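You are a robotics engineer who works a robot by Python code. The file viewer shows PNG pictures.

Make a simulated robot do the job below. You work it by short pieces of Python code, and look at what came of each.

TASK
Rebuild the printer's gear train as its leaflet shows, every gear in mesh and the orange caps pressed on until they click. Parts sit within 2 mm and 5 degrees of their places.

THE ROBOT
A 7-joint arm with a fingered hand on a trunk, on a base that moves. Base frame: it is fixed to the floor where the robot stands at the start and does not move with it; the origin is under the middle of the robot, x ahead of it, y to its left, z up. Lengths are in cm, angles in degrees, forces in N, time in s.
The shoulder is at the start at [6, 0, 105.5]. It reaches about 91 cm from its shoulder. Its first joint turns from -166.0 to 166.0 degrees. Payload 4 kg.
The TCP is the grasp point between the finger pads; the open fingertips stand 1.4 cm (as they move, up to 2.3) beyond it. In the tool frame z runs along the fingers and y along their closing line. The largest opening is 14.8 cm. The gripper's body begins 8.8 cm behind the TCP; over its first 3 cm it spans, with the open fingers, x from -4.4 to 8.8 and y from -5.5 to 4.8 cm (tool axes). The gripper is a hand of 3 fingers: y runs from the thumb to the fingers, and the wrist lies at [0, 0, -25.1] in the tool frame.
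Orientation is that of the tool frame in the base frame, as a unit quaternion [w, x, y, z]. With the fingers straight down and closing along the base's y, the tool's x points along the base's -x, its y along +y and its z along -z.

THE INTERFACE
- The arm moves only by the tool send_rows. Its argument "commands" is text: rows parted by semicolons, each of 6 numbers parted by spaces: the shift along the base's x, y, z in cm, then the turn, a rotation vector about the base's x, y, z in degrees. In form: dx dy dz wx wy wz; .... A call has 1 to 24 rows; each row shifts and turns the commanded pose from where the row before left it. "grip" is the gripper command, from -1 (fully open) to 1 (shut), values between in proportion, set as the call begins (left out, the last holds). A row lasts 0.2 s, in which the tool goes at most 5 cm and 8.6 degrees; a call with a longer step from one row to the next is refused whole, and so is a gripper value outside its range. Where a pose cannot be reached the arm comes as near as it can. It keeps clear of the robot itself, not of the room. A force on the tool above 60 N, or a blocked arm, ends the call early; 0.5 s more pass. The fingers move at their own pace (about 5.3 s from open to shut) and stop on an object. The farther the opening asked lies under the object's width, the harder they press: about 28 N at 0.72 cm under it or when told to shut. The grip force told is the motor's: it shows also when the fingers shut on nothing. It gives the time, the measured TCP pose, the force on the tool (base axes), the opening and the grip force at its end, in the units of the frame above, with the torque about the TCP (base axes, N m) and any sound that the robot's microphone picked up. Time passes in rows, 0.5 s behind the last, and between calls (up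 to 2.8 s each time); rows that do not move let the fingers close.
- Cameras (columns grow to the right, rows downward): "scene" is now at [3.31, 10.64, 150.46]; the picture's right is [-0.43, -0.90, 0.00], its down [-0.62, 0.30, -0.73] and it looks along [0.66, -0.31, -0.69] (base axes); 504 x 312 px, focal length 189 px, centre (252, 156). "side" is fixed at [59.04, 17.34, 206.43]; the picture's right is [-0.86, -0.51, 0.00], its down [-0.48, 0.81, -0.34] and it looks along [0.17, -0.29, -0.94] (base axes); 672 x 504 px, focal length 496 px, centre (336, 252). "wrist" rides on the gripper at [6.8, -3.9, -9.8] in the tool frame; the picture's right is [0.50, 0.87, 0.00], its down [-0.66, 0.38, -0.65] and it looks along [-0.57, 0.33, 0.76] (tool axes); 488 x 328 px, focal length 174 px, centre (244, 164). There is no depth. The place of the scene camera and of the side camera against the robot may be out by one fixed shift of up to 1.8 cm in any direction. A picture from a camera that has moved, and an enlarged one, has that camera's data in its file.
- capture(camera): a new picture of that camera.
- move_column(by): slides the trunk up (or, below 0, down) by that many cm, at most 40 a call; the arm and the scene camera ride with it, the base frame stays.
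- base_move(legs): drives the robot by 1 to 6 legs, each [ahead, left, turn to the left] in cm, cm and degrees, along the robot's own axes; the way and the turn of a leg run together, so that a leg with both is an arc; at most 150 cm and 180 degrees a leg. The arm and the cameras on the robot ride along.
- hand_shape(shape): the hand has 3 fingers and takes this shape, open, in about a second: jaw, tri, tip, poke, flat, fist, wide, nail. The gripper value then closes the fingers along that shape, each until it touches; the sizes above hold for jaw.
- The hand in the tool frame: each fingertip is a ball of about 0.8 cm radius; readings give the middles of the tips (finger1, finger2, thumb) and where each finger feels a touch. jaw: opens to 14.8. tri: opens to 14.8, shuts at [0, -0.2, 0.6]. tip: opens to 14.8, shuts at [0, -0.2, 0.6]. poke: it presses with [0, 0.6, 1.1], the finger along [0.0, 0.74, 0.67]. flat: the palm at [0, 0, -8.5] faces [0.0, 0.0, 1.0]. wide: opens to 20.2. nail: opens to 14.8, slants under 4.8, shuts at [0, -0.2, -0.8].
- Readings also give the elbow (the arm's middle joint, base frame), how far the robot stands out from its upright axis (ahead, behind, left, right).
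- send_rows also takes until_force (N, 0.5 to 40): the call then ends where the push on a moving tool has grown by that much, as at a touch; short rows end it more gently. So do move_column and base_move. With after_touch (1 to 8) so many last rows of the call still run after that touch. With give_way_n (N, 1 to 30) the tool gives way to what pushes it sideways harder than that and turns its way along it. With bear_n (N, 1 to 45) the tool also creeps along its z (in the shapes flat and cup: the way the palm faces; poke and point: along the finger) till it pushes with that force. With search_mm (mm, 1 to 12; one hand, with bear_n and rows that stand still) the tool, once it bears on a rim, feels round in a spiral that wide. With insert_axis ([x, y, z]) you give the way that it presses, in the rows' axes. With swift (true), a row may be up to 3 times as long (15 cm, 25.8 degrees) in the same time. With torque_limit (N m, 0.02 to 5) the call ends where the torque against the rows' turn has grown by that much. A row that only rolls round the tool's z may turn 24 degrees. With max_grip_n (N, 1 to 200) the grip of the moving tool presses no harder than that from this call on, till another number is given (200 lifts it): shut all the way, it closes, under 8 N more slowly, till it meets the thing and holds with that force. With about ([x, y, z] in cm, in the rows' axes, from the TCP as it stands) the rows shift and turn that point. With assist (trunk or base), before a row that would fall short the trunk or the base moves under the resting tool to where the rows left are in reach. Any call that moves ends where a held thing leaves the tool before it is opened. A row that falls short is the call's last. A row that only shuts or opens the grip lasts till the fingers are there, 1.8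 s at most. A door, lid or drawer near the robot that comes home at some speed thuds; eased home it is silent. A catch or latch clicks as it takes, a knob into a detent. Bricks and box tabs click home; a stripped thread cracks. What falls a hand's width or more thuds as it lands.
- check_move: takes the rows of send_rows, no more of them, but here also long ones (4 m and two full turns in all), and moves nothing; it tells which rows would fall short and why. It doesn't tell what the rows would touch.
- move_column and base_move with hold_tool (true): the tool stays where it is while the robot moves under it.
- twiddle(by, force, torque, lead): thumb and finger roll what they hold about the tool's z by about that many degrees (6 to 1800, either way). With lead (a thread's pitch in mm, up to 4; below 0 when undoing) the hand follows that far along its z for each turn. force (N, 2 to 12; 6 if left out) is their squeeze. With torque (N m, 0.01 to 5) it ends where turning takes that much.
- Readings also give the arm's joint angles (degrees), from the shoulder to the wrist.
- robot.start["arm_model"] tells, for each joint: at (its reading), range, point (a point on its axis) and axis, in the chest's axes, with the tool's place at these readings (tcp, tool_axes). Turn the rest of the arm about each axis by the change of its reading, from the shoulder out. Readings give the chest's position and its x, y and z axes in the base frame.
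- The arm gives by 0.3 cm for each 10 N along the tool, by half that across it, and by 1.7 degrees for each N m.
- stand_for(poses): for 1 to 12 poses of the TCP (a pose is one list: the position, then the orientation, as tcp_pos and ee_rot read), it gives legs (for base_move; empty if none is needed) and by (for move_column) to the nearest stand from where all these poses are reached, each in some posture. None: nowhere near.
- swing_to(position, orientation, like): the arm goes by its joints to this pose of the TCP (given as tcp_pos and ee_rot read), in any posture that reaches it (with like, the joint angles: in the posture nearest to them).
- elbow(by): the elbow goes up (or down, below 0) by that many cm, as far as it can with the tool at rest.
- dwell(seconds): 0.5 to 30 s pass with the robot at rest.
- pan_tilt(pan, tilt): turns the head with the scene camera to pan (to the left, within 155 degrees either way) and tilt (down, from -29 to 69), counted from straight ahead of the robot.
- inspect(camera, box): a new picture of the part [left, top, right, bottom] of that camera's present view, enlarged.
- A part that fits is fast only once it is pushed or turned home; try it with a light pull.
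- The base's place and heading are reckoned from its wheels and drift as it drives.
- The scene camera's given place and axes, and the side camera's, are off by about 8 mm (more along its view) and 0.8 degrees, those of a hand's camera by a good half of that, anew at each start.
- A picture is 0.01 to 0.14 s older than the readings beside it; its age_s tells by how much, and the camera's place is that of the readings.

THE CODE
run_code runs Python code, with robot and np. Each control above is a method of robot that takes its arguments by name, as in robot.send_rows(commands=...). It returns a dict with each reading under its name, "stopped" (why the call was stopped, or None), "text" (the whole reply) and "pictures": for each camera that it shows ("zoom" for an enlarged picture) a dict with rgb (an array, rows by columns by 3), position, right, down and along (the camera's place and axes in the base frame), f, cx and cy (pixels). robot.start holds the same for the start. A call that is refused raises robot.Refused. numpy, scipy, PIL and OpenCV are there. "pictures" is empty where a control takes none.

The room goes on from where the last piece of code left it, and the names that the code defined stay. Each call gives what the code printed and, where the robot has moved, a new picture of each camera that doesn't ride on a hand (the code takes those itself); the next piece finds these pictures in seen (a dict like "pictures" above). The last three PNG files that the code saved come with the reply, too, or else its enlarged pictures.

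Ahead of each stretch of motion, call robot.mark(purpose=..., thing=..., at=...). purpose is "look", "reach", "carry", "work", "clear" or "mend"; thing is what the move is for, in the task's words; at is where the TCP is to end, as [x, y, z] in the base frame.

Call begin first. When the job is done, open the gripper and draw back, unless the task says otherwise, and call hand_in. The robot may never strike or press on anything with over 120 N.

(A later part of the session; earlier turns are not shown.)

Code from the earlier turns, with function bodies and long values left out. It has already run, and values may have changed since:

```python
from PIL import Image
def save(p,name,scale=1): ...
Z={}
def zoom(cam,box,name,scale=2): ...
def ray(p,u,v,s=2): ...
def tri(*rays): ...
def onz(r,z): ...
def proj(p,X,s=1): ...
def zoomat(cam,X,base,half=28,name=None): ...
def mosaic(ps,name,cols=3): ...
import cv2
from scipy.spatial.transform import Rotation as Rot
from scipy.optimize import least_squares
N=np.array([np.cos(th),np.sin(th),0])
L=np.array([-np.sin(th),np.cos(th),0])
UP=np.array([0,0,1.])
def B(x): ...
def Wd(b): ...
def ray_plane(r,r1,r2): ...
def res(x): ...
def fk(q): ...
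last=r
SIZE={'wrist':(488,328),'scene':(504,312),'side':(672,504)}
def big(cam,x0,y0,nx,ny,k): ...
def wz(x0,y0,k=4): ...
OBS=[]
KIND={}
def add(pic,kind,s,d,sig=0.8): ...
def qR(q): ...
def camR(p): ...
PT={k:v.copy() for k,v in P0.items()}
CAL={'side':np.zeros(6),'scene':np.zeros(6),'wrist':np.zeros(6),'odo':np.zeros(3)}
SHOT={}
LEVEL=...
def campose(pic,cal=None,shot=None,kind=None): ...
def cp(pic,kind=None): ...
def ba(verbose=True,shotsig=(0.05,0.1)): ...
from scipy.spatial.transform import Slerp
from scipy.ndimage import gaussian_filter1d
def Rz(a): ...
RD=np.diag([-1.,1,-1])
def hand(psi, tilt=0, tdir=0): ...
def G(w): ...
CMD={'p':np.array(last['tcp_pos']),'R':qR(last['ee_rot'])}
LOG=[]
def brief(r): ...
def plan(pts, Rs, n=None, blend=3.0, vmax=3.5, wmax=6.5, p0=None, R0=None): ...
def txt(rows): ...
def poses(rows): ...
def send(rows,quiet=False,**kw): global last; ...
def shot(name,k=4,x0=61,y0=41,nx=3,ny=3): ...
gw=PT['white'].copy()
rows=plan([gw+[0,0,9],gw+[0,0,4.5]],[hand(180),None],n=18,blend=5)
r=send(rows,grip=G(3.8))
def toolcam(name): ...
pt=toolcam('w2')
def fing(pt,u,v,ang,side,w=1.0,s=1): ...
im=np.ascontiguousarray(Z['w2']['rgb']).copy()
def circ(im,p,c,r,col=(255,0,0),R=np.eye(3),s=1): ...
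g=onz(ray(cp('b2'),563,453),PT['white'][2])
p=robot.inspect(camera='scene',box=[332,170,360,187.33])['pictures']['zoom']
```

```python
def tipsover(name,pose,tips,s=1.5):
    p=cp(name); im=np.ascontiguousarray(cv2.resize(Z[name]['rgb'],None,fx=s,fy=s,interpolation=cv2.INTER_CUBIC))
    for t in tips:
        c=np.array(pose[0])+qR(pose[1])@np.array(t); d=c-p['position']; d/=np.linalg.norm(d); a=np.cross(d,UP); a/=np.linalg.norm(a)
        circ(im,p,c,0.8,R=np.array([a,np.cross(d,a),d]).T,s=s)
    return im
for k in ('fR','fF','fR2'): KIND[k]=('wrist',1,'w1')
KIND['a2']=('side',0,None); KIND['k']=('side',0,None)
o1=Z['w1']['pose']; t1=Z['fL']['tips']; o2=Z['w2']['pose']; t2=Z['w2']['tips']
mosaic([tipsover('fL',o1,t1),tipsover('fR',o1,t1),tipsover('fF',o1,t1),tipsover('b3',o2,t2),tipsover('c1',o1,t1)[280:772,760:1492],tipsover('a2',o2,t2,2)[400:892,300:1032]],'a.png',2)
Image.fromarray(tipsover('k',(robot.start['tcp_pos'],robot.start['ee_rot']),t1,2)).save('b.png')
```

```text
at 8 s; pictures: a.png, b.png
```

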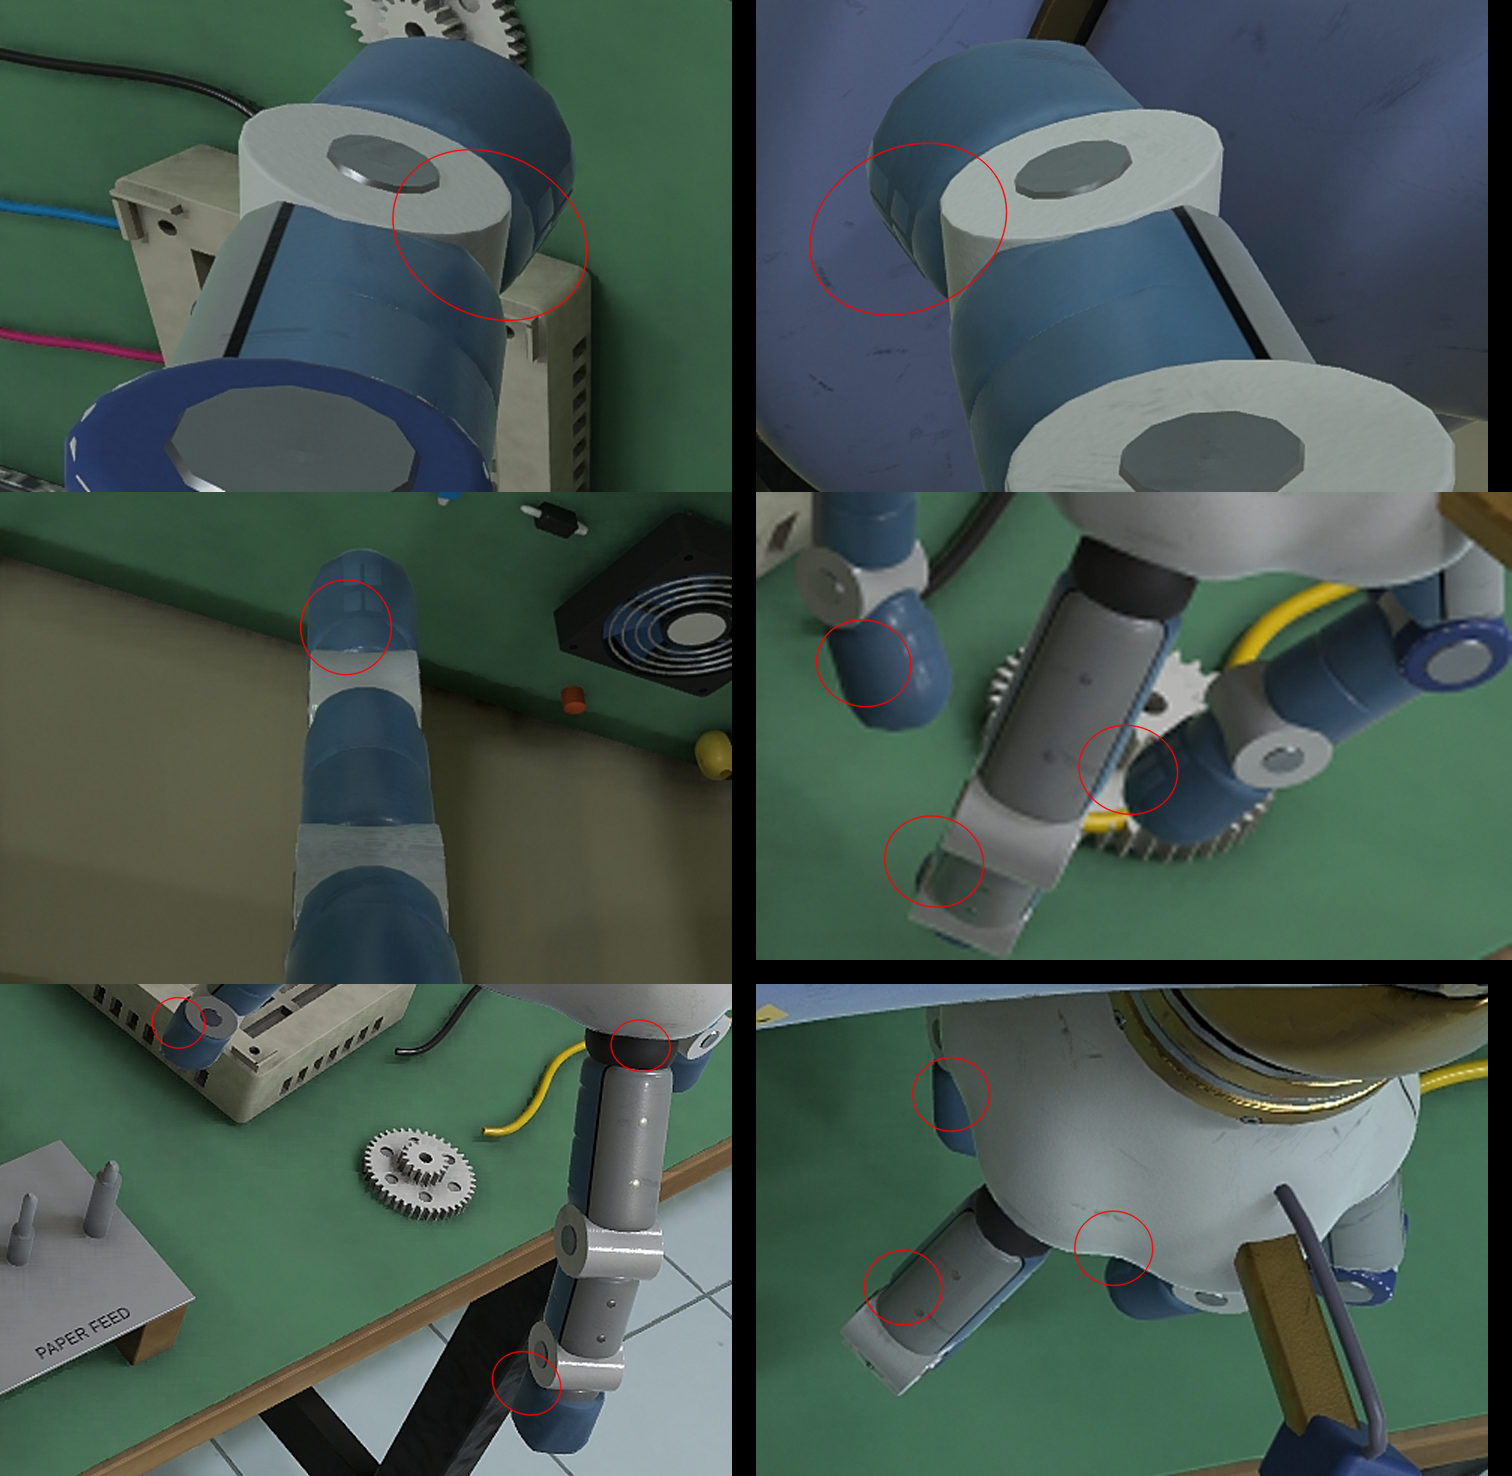

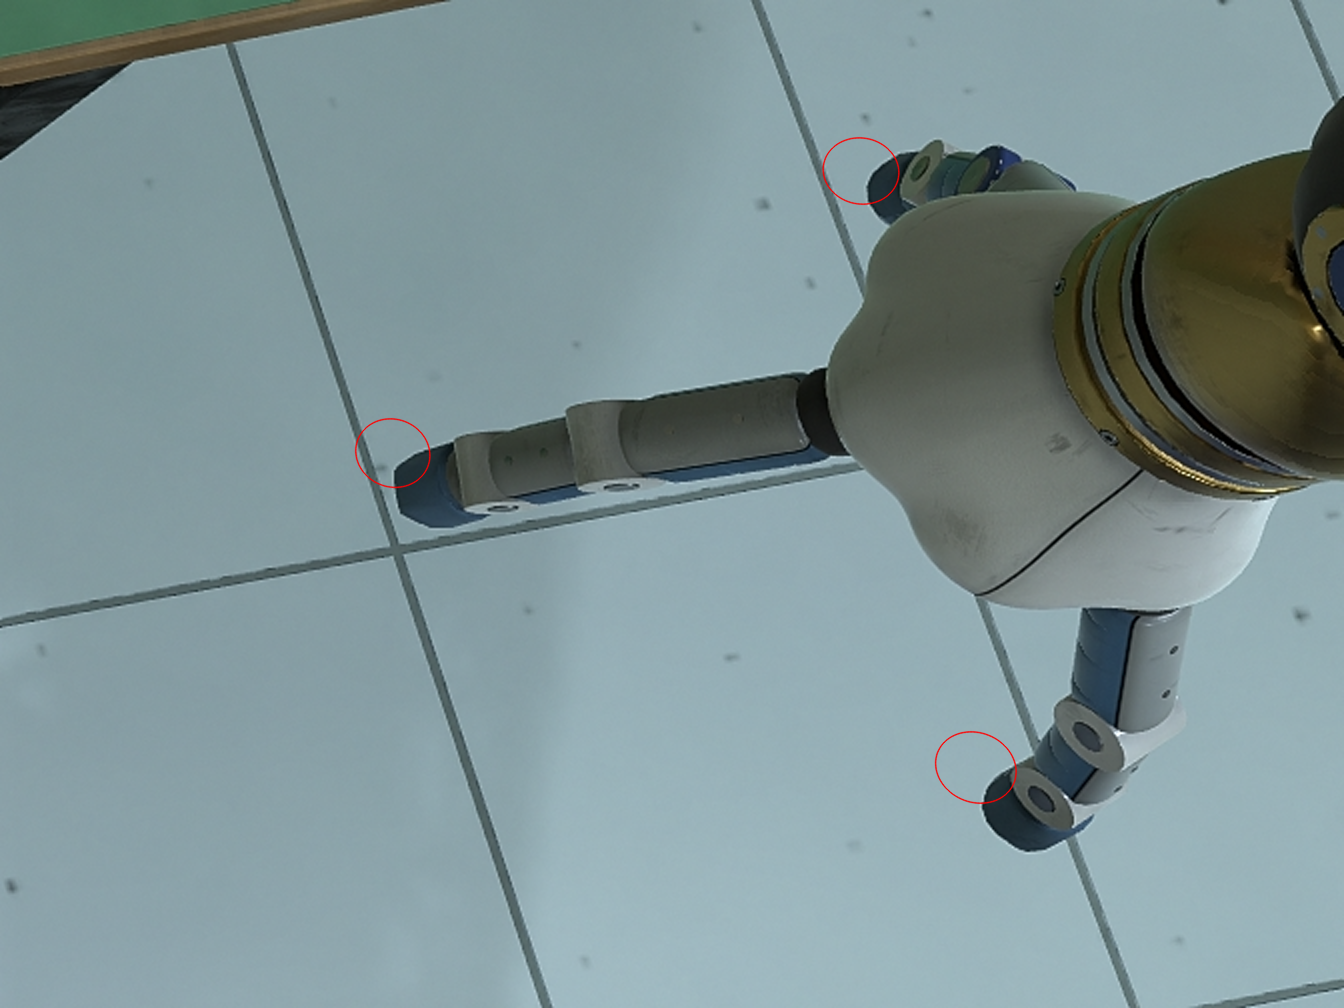

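```python
FIX=[]  # (pic, world point in that stand's frame, u, v, sigma px, stand)
def addtips(pic,pose,tips,s,d,sig=0.1,st=1):
    for i,(u,v) in d.items():
        c=np.array(pose[0])+qR(pose[1])@np.array(tips[i]); dep=(c-Z[pic]['position'])@Z[pic]['along']
        FIX.append((pic,c,u/s,v/s,sig*Z[pic]['f']/dep,st))
addtips('w2',o2,t2,1,{0:(895,354),1:(750,533),2:(609,350)},0.06)
addtips('fF',o1,t1,1.5,{1:(361,104)},0.07); addtips('fL',o1,t1,1.5,{2:(470,134)},0.08); addtips('fR',o1,t1,1.5,{0:(216,136)},0.08)
addtips('b3',o2,t2,2,{1:(187,255),2:(562,403)},.12); addtips('c1',o1,t1,1.5,{1:(951,337),0:(1309,713)},.15)
addtips('k',(robot.start['tcp_pos'],robot.start['ee_rot']),t1,2,{1:(432,484),0:(1024,812),2:(905,188)},.15,0); addtips('a2',o2,t2,2,{1:(515,532),2:(688,698)},.15)
WPRI=[np.zeros(6),np.array([.45,.45,.45,.35,.35,.35])]
DIST=[]; SAMEXY=[]
def ba(verbose=True,shotsig=(0.05,0.1),show=None):
    names=sorted({o[1] for o in OBS}); shots=sorted({KIND[o[0]][2] for o in OBS if KIND[o[0]][2]})
    pics=sorted({o[0] for o in OBS})
    for n in names:
        if n not in PT: PT[n]=tri(*[ray(cp(o[0]),o[2],o[3],1) for o in OBS if o[1]==n])[0]
    x0=np.concatenate([CAL['side'],CAL['scene'],CAL['wrist'],CAL['odo']]+[SHOT.get(s,np.zeros(6)) for s in shots]+[PT[n] for n in names])
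    by={pic:[o for o in OBS if o[0]==pic] for pic in pics}
    arr={pic:(np.array([names.index(o[1]) for o in os_]),np.array([o[2:4] for o in os_]),np.array([o[4] for o in os_])) for pic,os_ in by.items()}
    def un(x):
        cal={'side':x[0:6],'scene':x[6:12],'wrist':x[12:18],'odo':x[18:21]}
        sh={s:x[21+6*i:27+6*i] for i,s in enumerate(shots)}
        return cal,sh,x[21+6*len(shots):].reshape(-1,3)
    def f(x):
        cal,sh,X=un(x); out=[]; cc={}
        for pic in set(pics)|{o[0] for o in FIX}: cc[pic]=campose(pic,cal,sh)
        for pic in pics:
            R,t=cc[pic]; p=Z[pic]; ii,uv,sg=arr[pic]
            q=(X[ii]-t)@R; e=(q[:,:2]/q[:,2:]*p['f']+[p['cx'],p['cy']]-uv)/sg[:,None]; out.append(e.ravel())
        Ro=Rz(cal['odo'][2])
        for pic,c,u,v,sg,st in FIX:
            R,t=cc[pic]; p=Z[pic]
            if st==0: c=Ro@c+np.array([*cal['odo'][:2],0])
            q=(c-t)@R; out.append((q[:2]/q[2]*p['f']+[p['cx']-u,p['cy']-v])/sg)
        out+= [cal['side']/np.array([1.2]*3+[.6]*3),cal['scene']/np.array([1.2]*3+[.6]*3),(cal['wrist']-WPRI[0])/WPRI[1],cal['odo']/1.5]
        for s in shots: out.append(sh[s]/np.array([shotsig[0]]*3+[shotsig[1]]*3))
        for g in LEVEL:
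            z=np.array([X[names.index(n),2] for n in g if n in names]); out.append((z-z.mean())/0.02)
        for a,b,d,sg in DIST: out.append([(np.linalg.norm((X[names.index(a)]-X[names.index(b)])[:2])-d)/sg])
        return np.concatenate(out)
    s=least_squares(f,x0,loss='soft_l1',f_scale=2.0)
    cal,sh,X=un(s.x); CAL.update(cal); SHOT.update(sh); PT.update(dict(zip(names,X)))
    cov=np.linalg.pinv(s.jac.T@s.jac); sd=np.sqrt(np.diag(cov)); cs,_,Xs=un(sd)
    if verbose:
        for k in CAL: print(k,CAL[k],cs[k])
        for k in shots[-4:]: print(k,SHOT[k])
        for n,e in zip(names,Xs):
            if show is None or n in show: print(n,B(PT[n]),e.round(2))
        i=0; msg=''
        for pic in pics:
            e=s.fun[i:i+2*len(by[pic])].reshape(-1,2); i+=2*len(by[pic])
            msg+=pic+' %.2f '%np.sqrt((e**2).mean())+''.join(str((o[1],ee.round(1).tolist())) for o,ee in zip(by[pic],e) if abs(ee).max()>2.5)+'; '
        print(msg); print('fix',s.fun[i:i+2*len(FIX)].round(1))
add('b3',('scene',1,None),2,{'white2':(529,282)},3); LEVEL[5].append('white2'); PT['white2']=g.copy()
ba()
im=np.ascontiguousarray(Z['w2']['rgb']).copy(); g=PT['white2']
circ(im,cp('w2'),g-[0,0,0.9],2.625); circ(im,cp('w2'),g-[0,0,1.7],2.625,(255,255,0))
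Image.fromarray(im[220:520,300:700]).resize((1200,900),Image.LANCZOS).save('a.png')
```

```text
side [ 0.348  0.24   0.974  0.498  0.185 -0.071] [0.368 0.371 0.33  0.168 0.165 0.136]
scene [ 1.414  0.193  2.291  0.128 -0.269  0.555] [0.154 0.126 0.185 0.073 0.112 0.113]
wrist [-0.529  0.745  0.504  0.336  0.142 -0.147] [0.057 0.055 0.067 0.134 0.13  0.127]
odo [-0.434 -0.518  0.229] [0.107 0.111 0.049]
w0 [ 0.003  0.037  0.005 -0.182 -0.017  0.012]
w1 [-0.041  0.003  0.005  0.214 -0.011 -0.021]
w2 [ 0.031 -0.032 -0.005  0.014  0.041 -0.003]
black [60.312 60.24  81.786] [0.15 0.1  0.12]
blue [88.697 17.504 81.602] [0.12 0.13 0.12]
c0 [65.988 51.005 83.902] [0.12 0.08 0.11]
c1 [56.081 50.953 83.907] [0.11 0.08 0.11]
c2 [56.101 26.098 83.905] [0.05 0.06 0.11]
c3 [65.99  26.093 83.901] [0.07 0.08 0.11]
cap1 [ 74.234 104.344  81.108] [0.32 0.21 0.16]
cap2 [92.489 76.429 81.113] [0.27 0.17 0.16]
fan [77.587 73.574 83.927] [0.22 0.14 0.15]
h0 [ 59.933 109.494  81.108] [0.32 0.23 0.18]
h1 [ 58.542 103.681  81.109] [0.29 0.21 0.18]
h2 [ 59.714 100.099  81.108] [0.28 0.2  0.18]
h3 [58.02  96.904 81.109] [0.26 0.19 0.18]
h4 [58.465 92.387 81.108] [0.25 0.18 0.18]
h5 [57.709 88.373 81.109] [0.23 0.17 0.18]
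p0 [61.059 48.922 88.655] [0.11 0.07 0.1 ]
p1 [60.323 43.018 88.353] [0.09 0.06 0.1 ]
p2 [61.856 39.595 88.35 ] [0.09 0.06 0.1 ]
p3 [60.48  36.212 88.35 ] [0.08 0.06 0.1 ]
p4 [61.433 31.815 88.354] [0.07 0.06 0.1 ]
p5 [61.088 27.754 88.652] [0.06 0.06 0.1 ]
pin [61.037 46.318 85.1  ] [0.1  0.07 0.13]
white [58.266  9.57  81.788] [0.06 0.09 0.12]
white2 [59.489  2.207 81.787] [0.11 0.17 0.13]
yellow [70.133 90.688 81.605] [0.25 0.17 0.12]
a 0.27 ; b 0.44 ; b3 0.00 ; c 0.28 ; c1 0.39 ; c2 0.21 ; d 0.47 ; e 0.47 ; f 0.69 ; fL 0.30 ; fL2 0.08 ; g 0.56 ; w0z 0.55 ; w1 0.70 ; w2 0.11 ; 
fix [ 0.4  0.1  0.1 -1.2  0.1  0.1 -1.1  0.4  0.6  1.1 -0.9  0.2  0.2  0.8
 -1.7  0.5 -0.3 -0.3 -0.2 -0.5  1.6 -0.1  2.1 -1.4  2.1  1.   0.7  0.1
 -0.5 -1.3]
at 8 s; pictures: a.png
```

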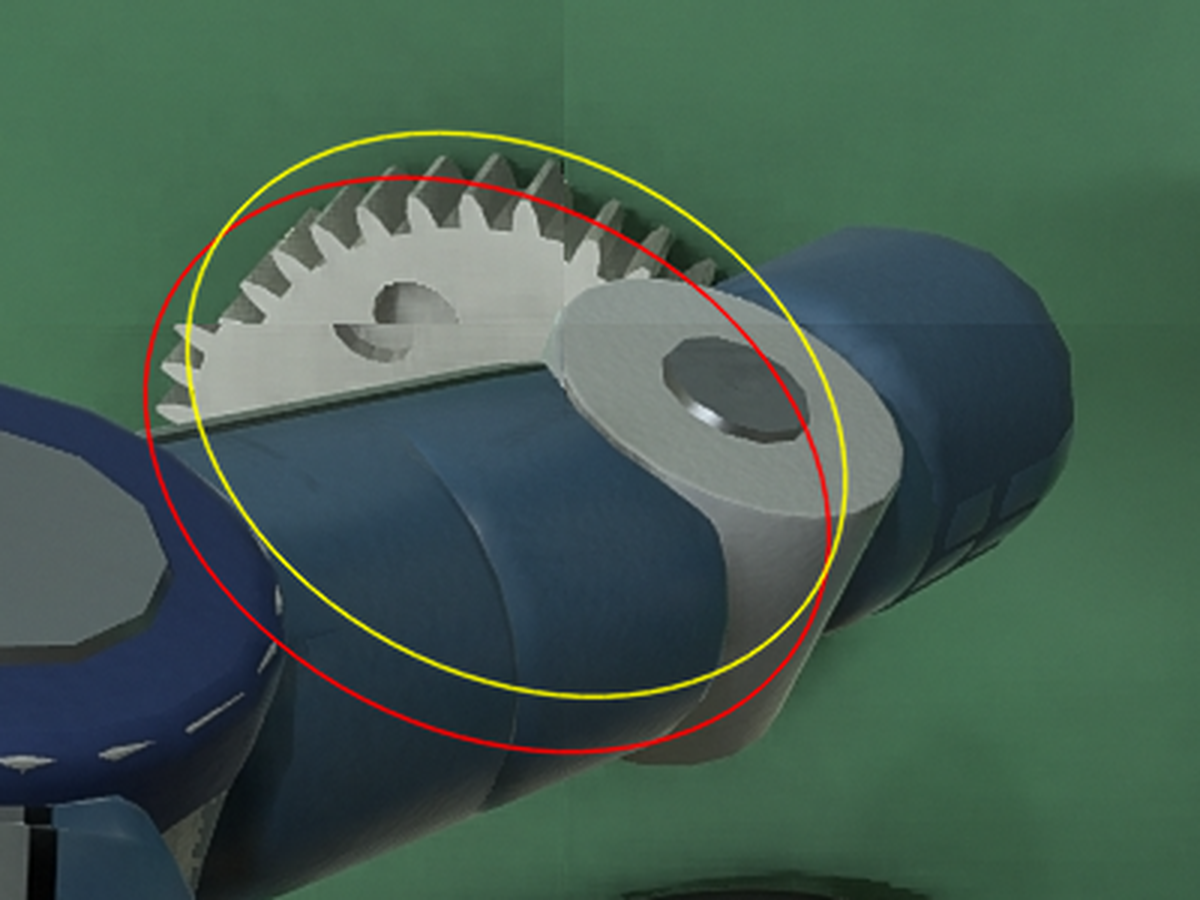

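```python
ps=[robot.inspect(camera='wrist',box=[135,95,216.33,149.67]) for i in range(2)]
ps2=[robot.inspect(camera='scene',box=[332,170,360,187.33]) for i in range(2)]
print([x['text'] for x in ps+ps2])
Z['w2b']=ps[-1]['pictures']['zoom']; KIND['w2b']=('wrist',1,'w2')
im=np.ascontiguousarray(cv2.resize(Z['w2b']['rgb'],None,fx=1.5,fy=1.5))
circ(im,cp('w2b'),g-[0,0,0.9],2.625,s=1.5); circ(im,cp('w2b'),g-[0,0,1.7],2.625,(255,255,0),s=1.5)
mosaic([cv2.resize(ps[0]['pictures']['zoom']['rgb'],None,fx=1.5,fy=1.5),im]+[cv2.resize(x['pictures']['zoom']['rgb'],None,fx=1.5,fy=1.5) for x in ps2],'a.png',2)
```

```text
['6.00 times; it has an f, cx and cy of its own', '6.00 times; it has an f, cx and cy of its own', '16.00 times; it has an f, cx and cy of its own', '16.00 times; it has an f, cx and cy of its own']
at 8 s; pictures: a.png
```

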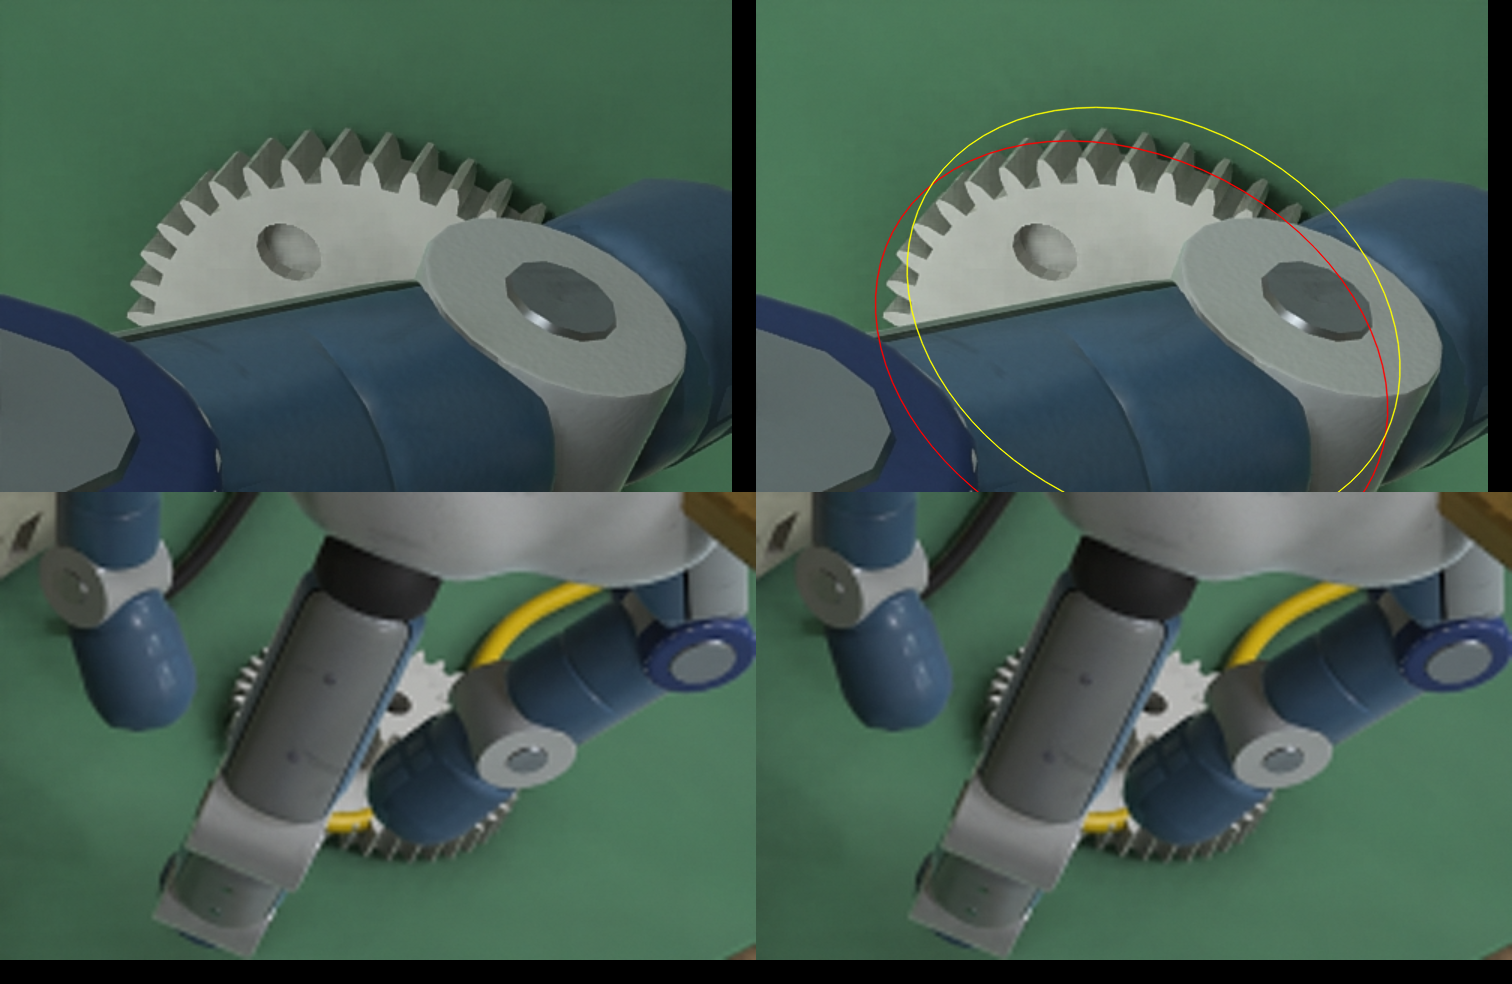

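```python
ZB=80.1
for uv in [(538,573),(958,533)]: print(B(onz(ray(cp('w2'),*uv,1),ZB)))
for a,b in [((460,503),(562,696)),((281,563),(940,666)),((202,393),(925,835)),((378,336),(644,852))]:
    x,e=tri(ray(cp('c'),*a),ray(cp('w2'),*b,1)); print('housing hole',B(x),e)
add('c',('side',0,None),2,{'k0':(460,503),'k1':(281,563),'k2':(202,393),'k3':(378,336)})
add('w2',('wrist',1,'w2'),1,{'k0':(562,696),'k1':(940,666),'k2':(925,835),'k3':(644,852)})
add('c1',('scene',1,None),1.5,{'k0':(1149,259),'k1':(1015,346),'k2':(862,227),'k3':(995,151)})
add('fL',('wrist',1,'w1'),1.5,{'k0':(167,227)}); add('fL2',('wrist',1,'w1'),1.5,{'k2':(517,812-492)})
ba(show=['white2','k0','k1','p1','c0','c2'])
pt=toolcam('w2')
print('f1 distal',fing(pt,1001,317,30,-1,.9),'mid',fing(pt,1218,408,30,-1,1.0))
print('th distal',fing(pt,545,349,-90,1,.95),'mid',fing(pt,292,398,-90,1,1.15))
tt=[(127,317),(131,283),(141,251),(158,223),(181,200),(210,181),(245,167),(283,159),(325,157),(369,161),(415,171),(461,187),(505,209)]
def fitc(pic,uv,s,R,x0):
    p=cp(pic); rs=[ray(p,u,v,s) for u,v in uv]
    q=least_squares(lambda x:[np.linalg.norm(onz(r,x[2])[:2]-x[:2])-R for r in rs]+[(x[2]-x0[2])*0.05],x0); return q.x,q.fun
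x,e=fitc('w2b',tt,1.5,2.625,PT['white2']-[0,0,.9]); print(B(x),e); gw=np.array([x[0],x[1],PT['white2'][2]])
```

```text
[66.885  2.487 80.1  ]
[65.033 15.384 80.1  ]
housing hole [67.588  3.885 84.094] [0.0, 0.0]
housing hole [66.12  14.194 84.05 ] [0.04, 0.04]
housing hole [76.512 15.728 83.991] [0.01, 0.01]
housing hole [77.992  5.364 84.034] [0.02, 0.02]
side [ 0.281  0.268  0.823  0.509  0.178 -0.087] [0.335 0.356 0.31  0.158 0.154 0.132]
scene [ 1.404  0.188  2.215  0.126 -0.296  0.565] [0.147 0.125 0.177 0.072 0.106 0.108]
wrist [-0.536  0.745  0.486  0.325  0.162 -0.162] [0.056 0.054 0.067 0.129 0.124 0.119]
odo [-0.454 -0.54   0.226] [0.099 0.107 0.048]
w0 [ 0.004  0.037  0.008 -0.18  -0.011  0.014]
w1 [-0.041 -0.004  0.021  0.203  0.008  0.001]
w2 [ 0.03  -0.024 -0.024  0.015  0.016 -0.028]
c0 [66.01  51.057 83.874] [0.12 0.08 0.11]
c2 [56.113 26.116 83.877] [0.05 0.05 0.11]
k0 [67.666  3.851 84.082] [0.06 0.11 0.1 ]
k1 [66.147 14.174 84.076] [0.07 0.06 0.08]
p1 [60.339 43.056 88.329] [0.09 0.06 0.09]
white2 [59.504  2.21  81.754] [0.11 0.16 0.12]
a 0.28 ; b 0.44 ; b3 0.00 ; c 0.36 ; c1 0.37 ; c2 0.20 ; d 0.47 ; e 0.47 ; f 0.67 ; fL 0.46 ; fL2 0.28 ; g 0.57 ; w0z 0.57 ; w1 0.71 ; w2 0.22 ; 
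fix [ 0.4  0.1  0.2 -1.4  0.4  0.  -1.1  0.4  0.5  1.1 -0.9  0.3  0.4  0.7
 -1.5  0.4 -0.2 -0.4 -0.3 -0.7  1.7 -0.2  2.  -1.6  2.   0.9  0.7  0.2
 -0.5 -1.2]
f1 distal (np.float64(4.23), np.float64(-1.26)) mid (np.float64(5.36), np.float64(-4.39))
th distal (np.float64(3.73), np.float64(-1.8)) mid (np.float64(5.52), np.float64(-4.62))
[59.539  2.323 81.117] [-0.008 -0.006  0.005  0.011  0.01   0.007  0.002 -0.004 -0.011 -0.015
 -0.01   0.003  0.02   0.013]
at 8 s; pictures: none, as the robot has not moved
```

```python
robot.mark(purpose='reach',thing='white gear',at=[float(v) for v in Wd([59.6,2.27,82.3])])
rows=plan([Wd([59.65,2.27,84.6])],[hand(180)],n=6)
r=send(rows)
def shot6(name,x0=166,y0=88,nx=2,ny=2):
    # exact tiles at 6.1x
    W,H=SIZE['wrist']; p=None
    tiles=[[robot.inspect(camera='wrist',box=[x0+i*80,y0+j*53,x0+i*80+81.4,y0+j*53+54.7])['pictures']['zoom'] for i in range(nx)] for j in range(ny)]
    f=tiles[0][0]['f']; p=dict(tiles[0][0]); k=f/173.7
    Wd_=int((80*(nx-1)+81)*k); Hd=int((53*(ny-1)+54)*k); out=np.zeros((Hd,Wd_,3),np.uint8)
    for row in tiles:
        for t in row:
            s=f/t['f']; M=np.array([[s,0,p['cx']-s*t['cx']],[0,s,p['cy']-s*t['cy']]])
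            w=cv2.warpAffine(np.asarray(t['rgb']),M,(Wd_,Hd),flags=cv2.INTER_CUBIC,borderMode=cv2.BORDER_REPLICATE); m=cv2.warpAffine(np.ones((H,W),np.uint8),M,(Wd_,Hd),flags=cv2.INTER_NEAREST)>0
            out[m]=w[m]
    p['rgb']=out; p['pose']=(last['tcp_pos'],last['ee_rot']); p['cmd']=(CMD['p'].copy(),CMD['R'].copy()); p['tips']=last['fingertips']; p['q']=last['joint angles']; Z[name]=p; KIND[name]=('wrist',1,name); save(p,name+'.png',1.5 if nx<=2 else 1)
    Rt=qR(last['ee_rot']); print('cam in tool',Rt.T@(p['position']-np.array(last['tcp_pos'])),'cam in cmd',CMD['R'].T@(p['position']-CMD['p']))
    return p
robot.capture(camera='wrist'); shot6('w3');
```

```text
t 9.5 tcpB [59.36  2.39 84.44] cmdB [59.65  2.27 84.6 ] rot err [0.1  0.13 0.22] F [-0.8  0.2 -0.4] T [-0.02 -0.01 -0.05] w 4.01 ff 0.0 stopped None
    fingertips: [[2.36, 1.39, 0.49], [-2.32, 1.39, 0.53], [-0.03, -2.74, 0.6]] | joint angles: [42.6, 66.1, -43.8, 54.6, 41.5, 72.4, -139.8] | joints allow a turn about the tool's z of: [320.0, -40.0] | trunk travel left (down, up): [-49.0, 10.0] elbowB [ 51.2  33.2 116.9]
cam in tool [ 6.872 -3.816 -9.702] cam in cmd [ 7.14  -3.883 -9.56 ]
at 9 s; pictures: scene, side, w3.png
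```

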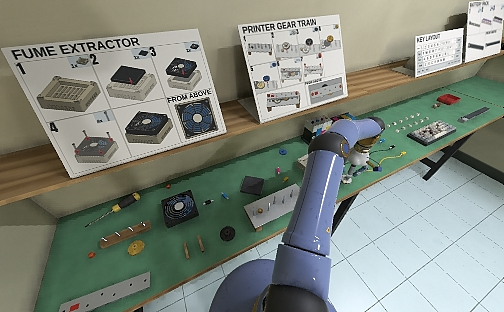

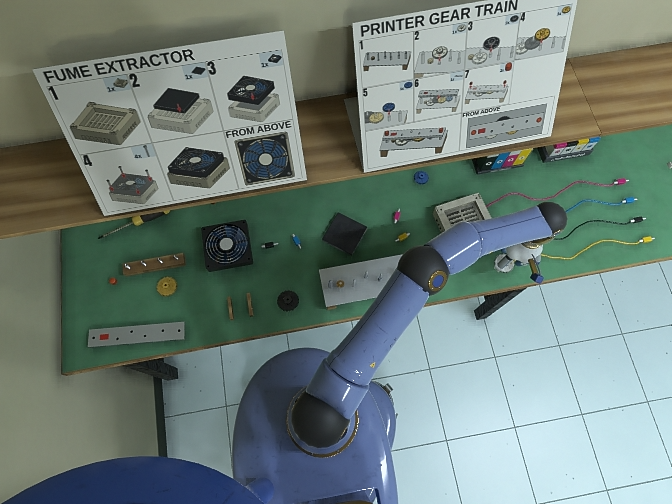

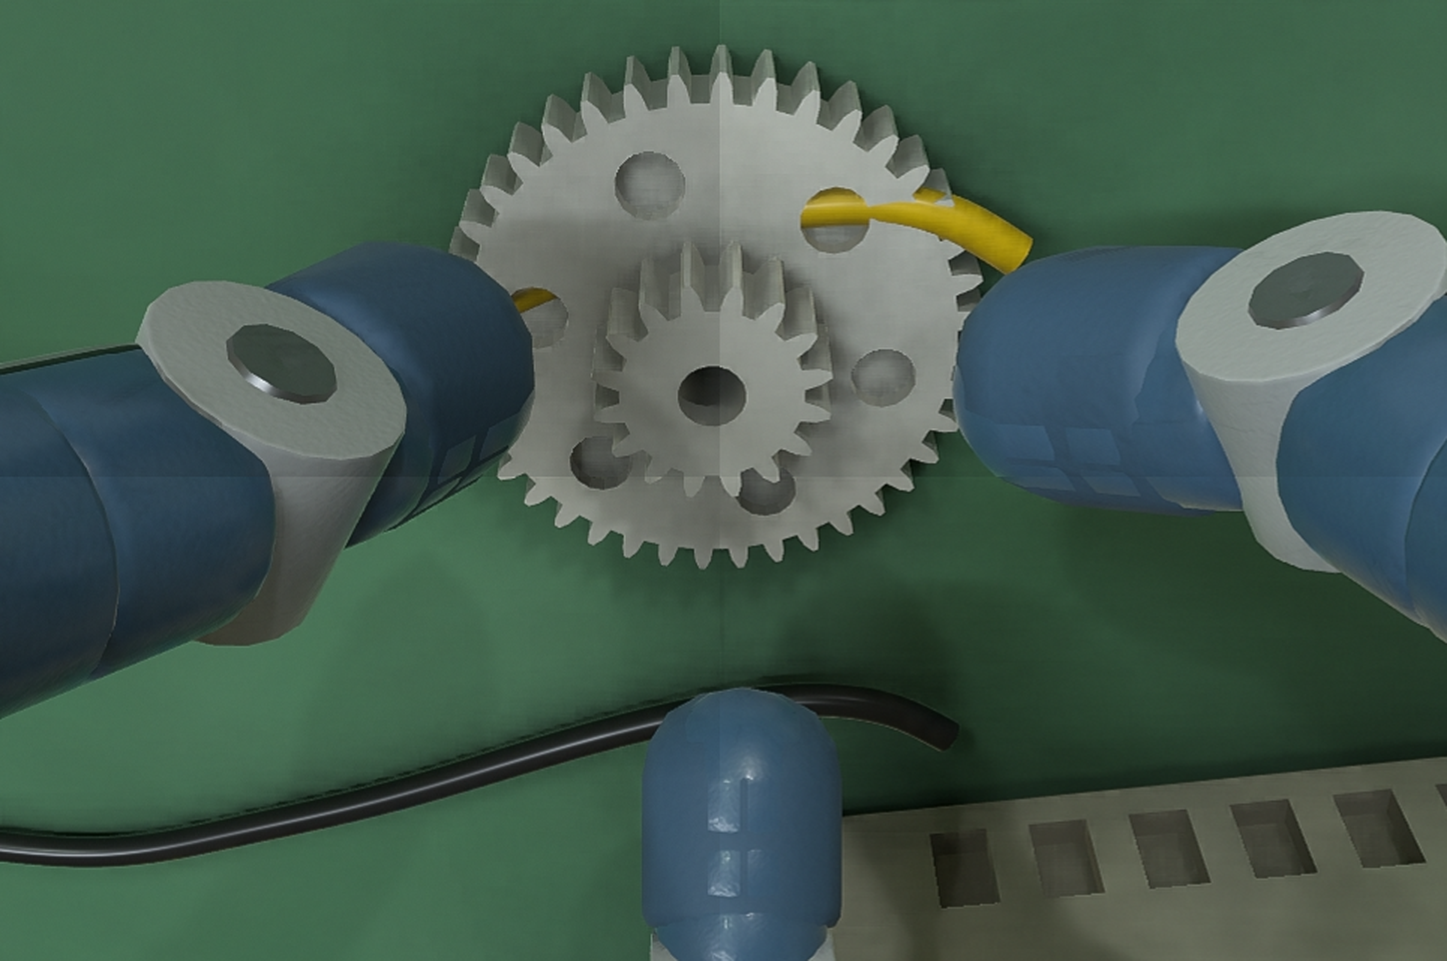

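```python
top={-7:(461,226),-6:(482,189),-5:(509,155),-4:(543,127),-3:(582,104),-2:(626,88),-1:(673,78),0:(721,76),1:(770,82),2:(816,93),3:(859,112),4:(896,137),5:(927,168),6:(951,202),8:(978,280),13:(938,461),14:(912,491),15:(882,514),16:(849,534),17:(815,550),18:(778,561),19:(740,567),20:(702,568),21:(664,565),22:(627,557),23:(591,544),24:(557,526),25:(526,503),26:(499,476)}
bot={0:(722,45),1:(768,50),2:(812,62),3:(853,81),-1:(676,47),-2:(631,57),-3:(588,73),-4:(551,96)}
pn=dict(enumerate([(734,288),(782,306),(815,335),(830,377),(827,417),(806,452),(775,480),(734,495),(691,496),(650,483),(617,456),(598,418),(597,377),(611,338),(645,307),(688,290)]))
p=cp('w3')
def model(x):
    c=x[:3]; R=Rot.from_rotvec(np.radians(Wd([x[3],x[4],0]))).as_matrix(); out=[]
    def P(r,a,h): return c+R@Wd([r*np.cos(np.radians(a)),r*np.sin(np.radians(a)),h])
    for k,uv in top.items(): out+=list(proj(p,P(2.625,x[5]-9*k,0),1.5)-uv)
    for k,uv in bot.items(): out+=list(proj(p,P(2.625,x[5]-9*k,-x[6]),1.5)-uv)
    for k,uv in pn.items(): out+=list(proj(p,P(x[9],x[7]-22.5*k,x[8]),1.5)-uv)
    out+=list(proj(p,P(0,0,x[8]),1.5)-(712,396))
    return out
s=least_squares(model,[*(gw-[0,0,.9]),0,0,180,.8,170,.9,1.125]); print(B(s.x[:3]),s.x[3:],np.sqrt(np.mean(s.fun**2)))
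print('rel tcp',B(s.x[:3]-last['tcp_pos']),'bore dia',68/1.5/p['f']*((s.x[:3]+[0,0,s.x[8]]-p['position'])@p['along']))
print(last['chest position'],last['chest axes'],last['robot x, y, heading'])
def fkw(r):
    t,R,_,_=fk(r['joint angles']); A=np.array(r['chest axes']).T; return np.array(r['chest position'])+A@t,A@R
for c,R_,rr in LOG: print(B(c),B(rr['tcp_pos']),B(fkw(rr)[0]),B(rr['chest position']))
```

```text
[59.73   2.122 80.683] [ -0.044   0.303 178.58    0.75  169.567   0.897   1.095] 1.0227306195415093
rel tcp [ 0.367 -0.269 -3.757] bore dia 0.6276132315494158
[58.24, 20.1, 105.46] [[0.6564, -0.7544, 0.0], [0.7544, 0.6564, 0.0001], [0.0, -0.0001, 1.0]] [58.9, 20.05, -49.1]
[57.801  8.916 85.584] [57.71   8.899 85.4  ] [57.548  8.925 85.314] [ 23.835  56.814 105.46 ]
[59.65  2.27 84.6 ] [59.363  2.391 84.44 ] [59.242  2.346 84.428] [ 23.835  56.814 105.46 ]
at 9 s; pictures: none, as the robot has not moved
```

```python
def brow(d,l,z,rz=0): return [*Wd([d,l,z]),0,0,rz]
rows=[brow(.10,-.08,-.4)]*3+[brow(0,0,-.4),brow(0,0,-.25)]+[brow(0,0,-.08)]*9
r=send(rows,grip=G(2.95),until_force=2.0)
shot6('w4');
```

```text
t 12.4 tcpB [59.89  2.17 82.27] cmdB [59.95  2.03 82.03] rot err [0.1  0.13 0.22] F [ 0.2 -0.4  0.4] T [-0.03 -0.04 -0.03] w 2.9 ff 0.1 stopped stopped in row 12: the force on the tool changed by as much as was asked; the commanded pose now lies on the row's line, as far along as the tool got
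    fingertips: [[2.03, 1.14, 0.67], [-1.97, 1.12, 0.61], [0.02, -2.18, 0.64]] | touch: [-, -, [0.11, -2.46, 1.45]] | joint angles: [43.2, 68.5, -42.6, 53.3, 41.8, 70.7, -139.2] | joints allow a turn about the tool's z of: [320.0, -40.0] | trunk travel left (down, up): [-49.1, 9.9] | stopped in row 12: the force on the tool changed by as much as was asked; the commanded pose now lies on the row's line, as far along as the tool got elbowB [ 51.5  32.7 115.2]
cam in tool [ 6.74  -4.007 -9.732] cam in cmd [ 6.697 -4.036 -9.75 ]
at 12 s; pictures: scene, side, w4.png
```

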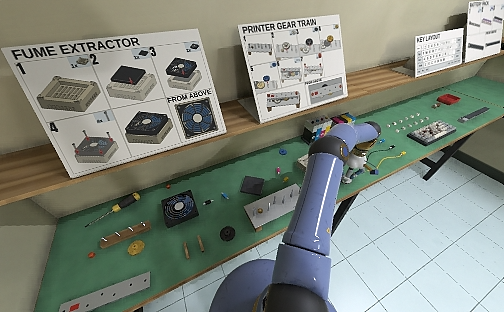

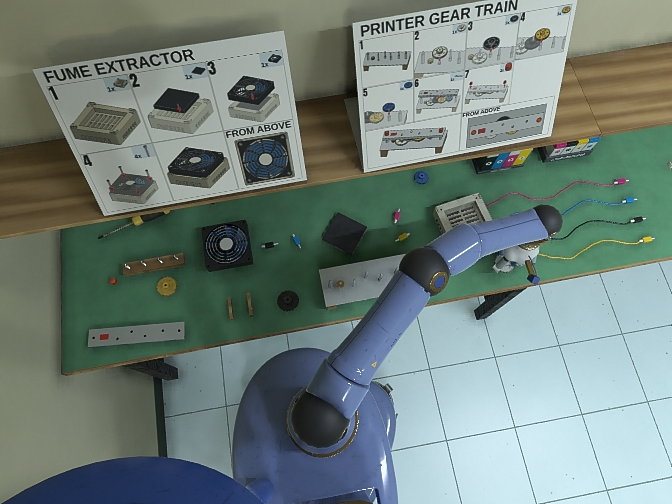

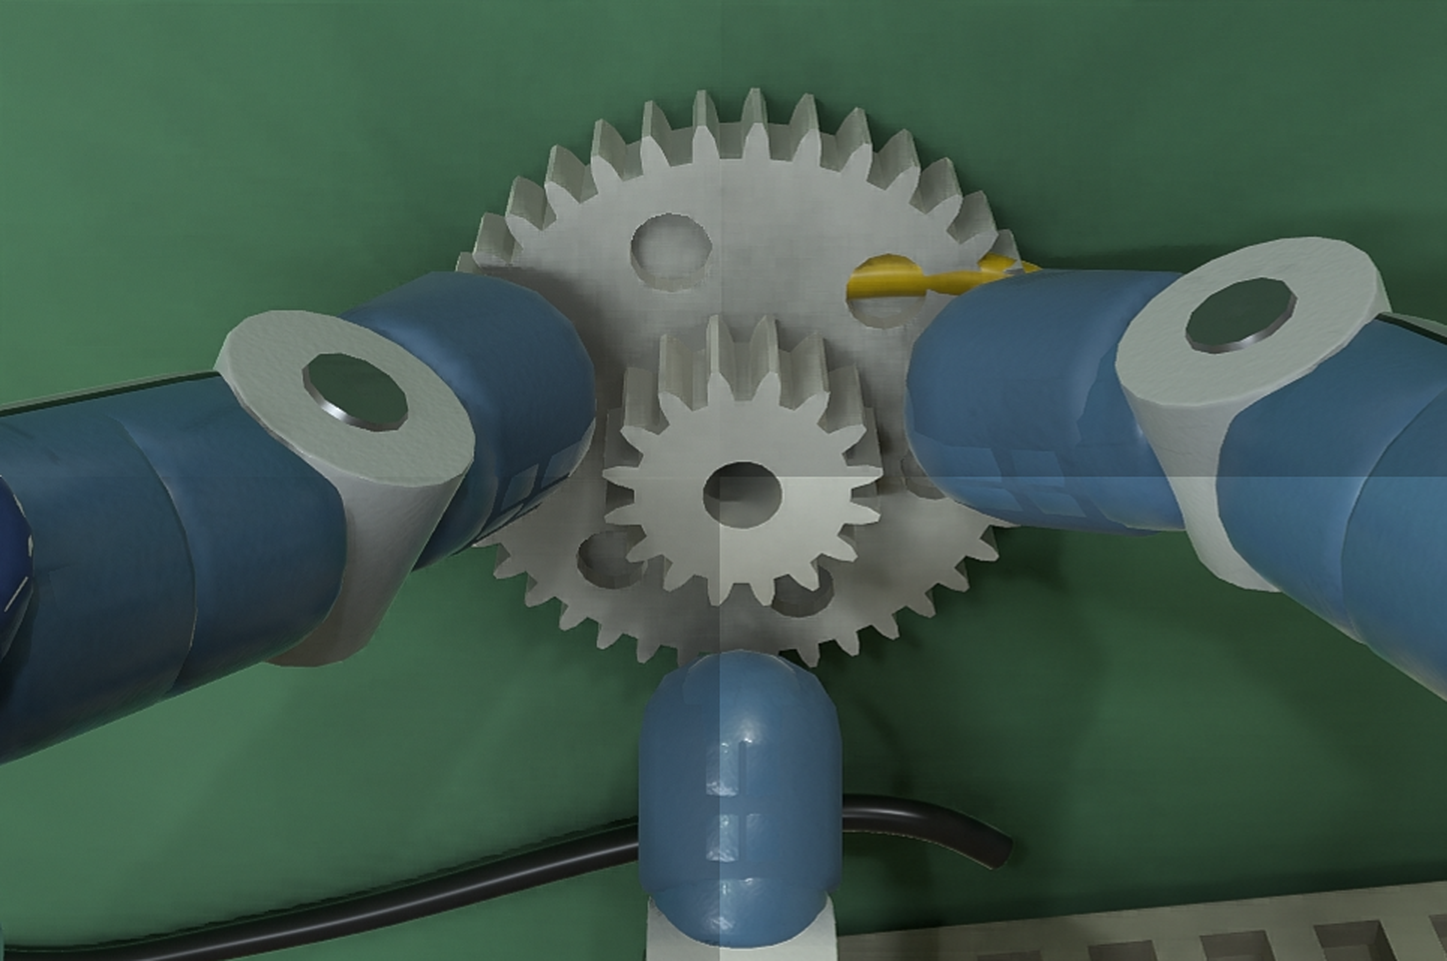

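```python
r=send([brow(0,0,-.03)]+[brow(0,0,0)]*3,grip=G(1.0),max_grip_n=12)
shot6('w5');
```

```text
t 14.3 tcpB [59.94  2.15 82.59] cmdB [59.89  2.17 82.24] rot err [-0.24  0.08  0.22] F [-1.1  0.2  8.4] T [-0.02  0.02  0.04] w 1.87 ff 11.9 stopped None
    mean force: [0.33, 0.41, 7.81] | fingertips: [[1.23, 0.66, 0.32], [-0.97, 0.51, 0.32], [0.04, -1.17, 0.31]] | touch: [[1.02, 0.38, 1.11], [-0.72, 0.46, 1.06], [0.17, -1.21, 1.02]] | joint angles: [43.1, 68.3, -42.7, 53.2, 41.7, 70.9, -139.1] | joints allow a turn about the tool's z of: [320.0, -40.0] | trunk travel left (down, up): [-49.1, 9.9] elbowB [ 51.8  32.3 115.6]
cam in tool [ 6.943 -3.981 -9.659] cam in cmd [  6.886  -3.966 -10.02 ]
at 14 s; pictures: scene, side, w5.png
```

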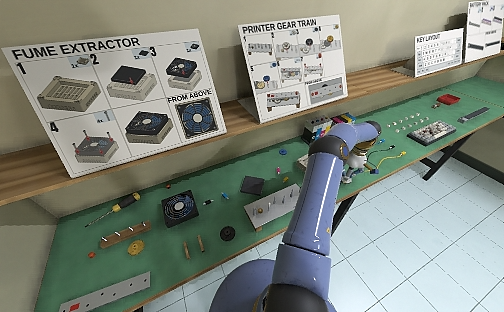

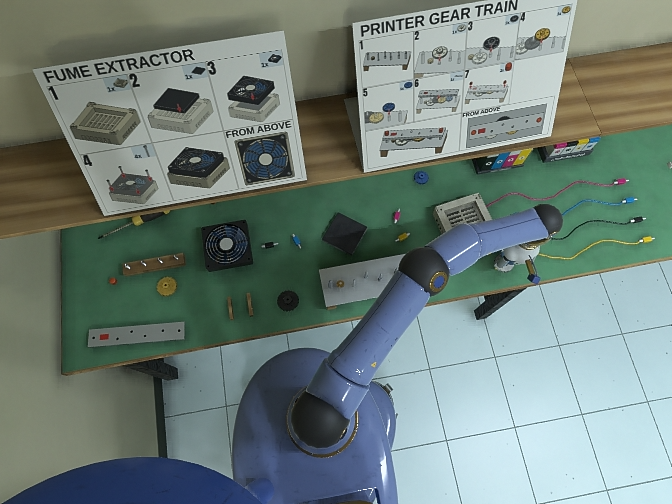

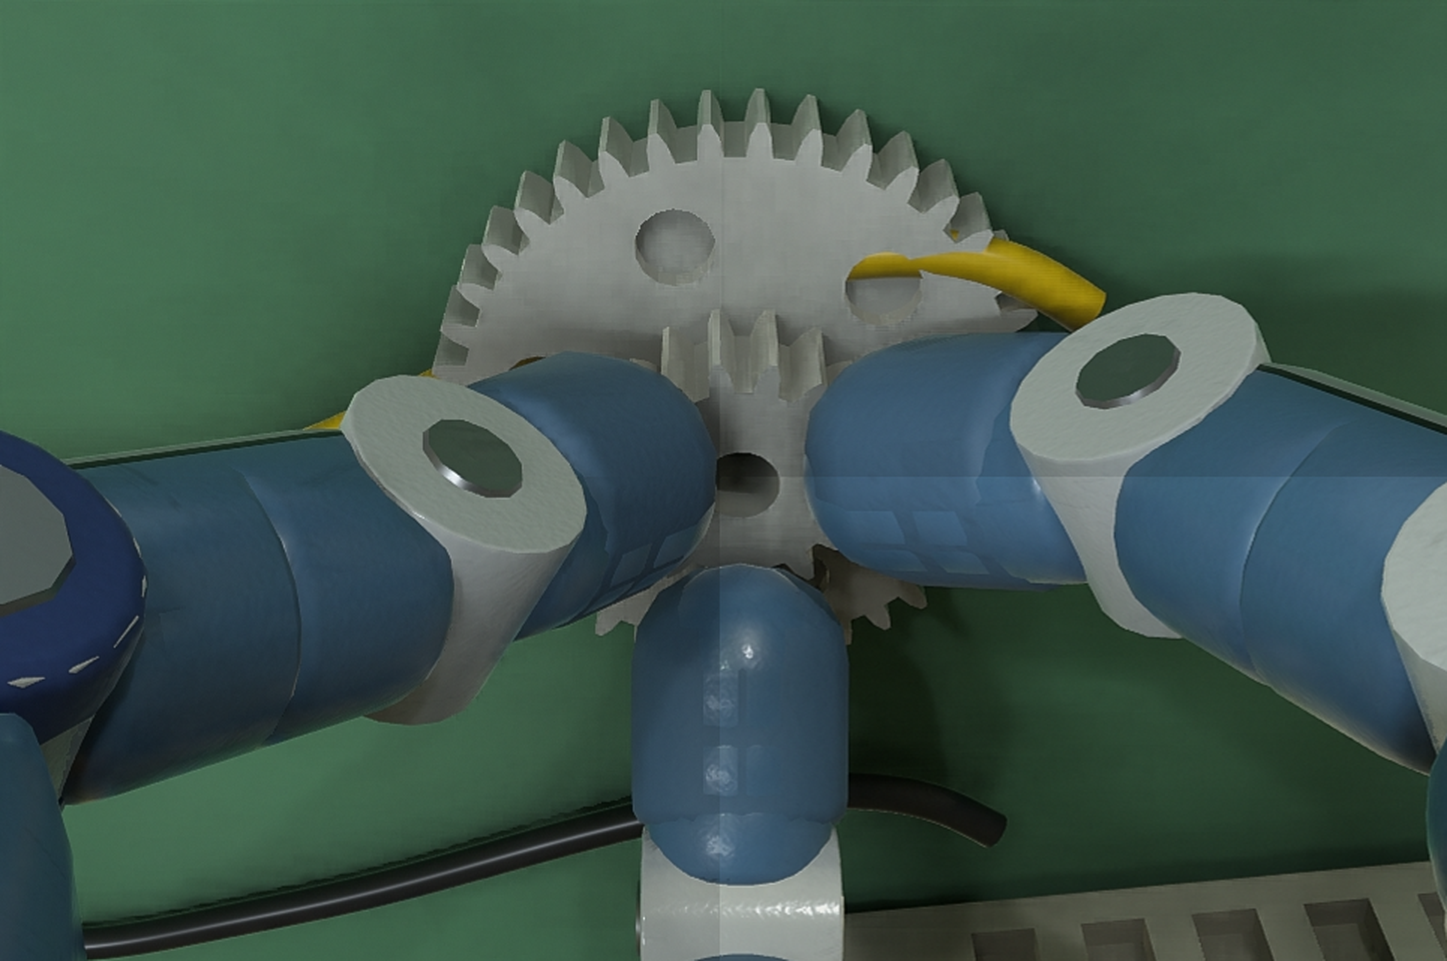

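```python
# fixed hand-eye (tool frame) from the fit
cs=[toolcam(k) for k in ('w1','w2')]
HE={'t':np.mean([c['position'] for c in cs],axis=0),'R':Rot.from_matrix([camR(c) for c in cs]).mean().as_matrix()}
print(HE)
def tc(name):
    p=dict(Z[name]); p.update(position=HE['t'],right=HE['R'][:,0],down=HE['R'][:,1],along=HE['R'][:,2]); return p
def fitgear(name,s,rings,x0,pts=[],p=None,tiltsig=10):
    # tool frame; rings: (dict, radius, n teeth, height above face, phase offset)
    p=p or tc(name)
    def model(x):
        R=Rot.from_rotvec(np.radians([x[3],x[4],0])).as_matrix(); out=[]
        for dd,rad,nt,h,ph in rings:
            for k,uv in dd.items():
                a=np.radians(x[5]+ph+360/nt*k); out+=list(proj(p,x[:3]+R@[rad*np.cos(a),rad*np.sin(a),-h],s)-uv)
        for h,uv in pts: out+=list(proj(p,x[:3]+R@[0,0,-h],s)-uv)
        return out+[x[3]/tiltsig,x[4]/tiltsig]
    q=least_squares(model,x0); print(name,'face centre in tool',q.x[:3],'tilt',q.x[3:5],'phase',q.x[5].round(2),'rms',np.sqrt(np.mean(q.fun**2)).round(2)); return q.x
fitgear('w3',1.5,[(top,2.625,40,0,0),(bot,2.625,40,-.75,0),(pn,1.095,16,.9,9)],[0,0,3,0,0,-30])
fitgear('w4',1.5,[({-4:(548,179),-3:(595,154),-2:(647,136),-1:(701,127),0:(757,125),1:(812,132),2:(866,146),3:(915,169),4:(957,199)},2.625,40,0,0),({-2:(649,101),-1:(701,90),0:(756,88),1:(809,94),2:(861,108)},2.625,40,-.75,0),({0:(770,374),1:(825,394),3:(882,473),4:(878,520),7:(766,604),8:(716,605),11:(606,520),12:(603,472),15:(714,374)},1.095,16,.9,9)],[0,0,2,0,0,-30],[(.9,(742,495))])
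fitgear('w5',1.5,[({-4:(556,176),-3:(603,151),-2:(654,134),-1:(706,126),0:(761,125),1:(814,133),2:(867,148),3:(915,170),4:(956,200),23:(601,633),16:(924,604)},2.625,40,0,0),({-2:(655,100),-1:(707,90),0:(760,89),1:(812,95),2:(862,110)},2.625,40,-.75,0)],[0,0,2,0,0,-30],[(.9,(741,485))]);
```

```text
{'t': array([ 5.978, -3.83 , -9.786]), 'R': array([[ 0.503, -0.658, -0.561],
       [ 0.864,  0.383,  0.326],
       [ 0.001, -0.648,  0.761]])}
w3 face centre in tool [-0.314 -0.069  3.806] tilt [0.287 0.125] phase -28.33 rms 1.02
w4 face centre in tool [ 0.182 -0.091  1.481] tilt [-0.876 -0.429] phase -28.35 rms 1.29
w5 face centre in tool [0.111 0.032 1.903] tilt [-0.883  2.841] phase -29.28 rms 5.82
at 14 s; pictures: none, as the robot has not moved
```

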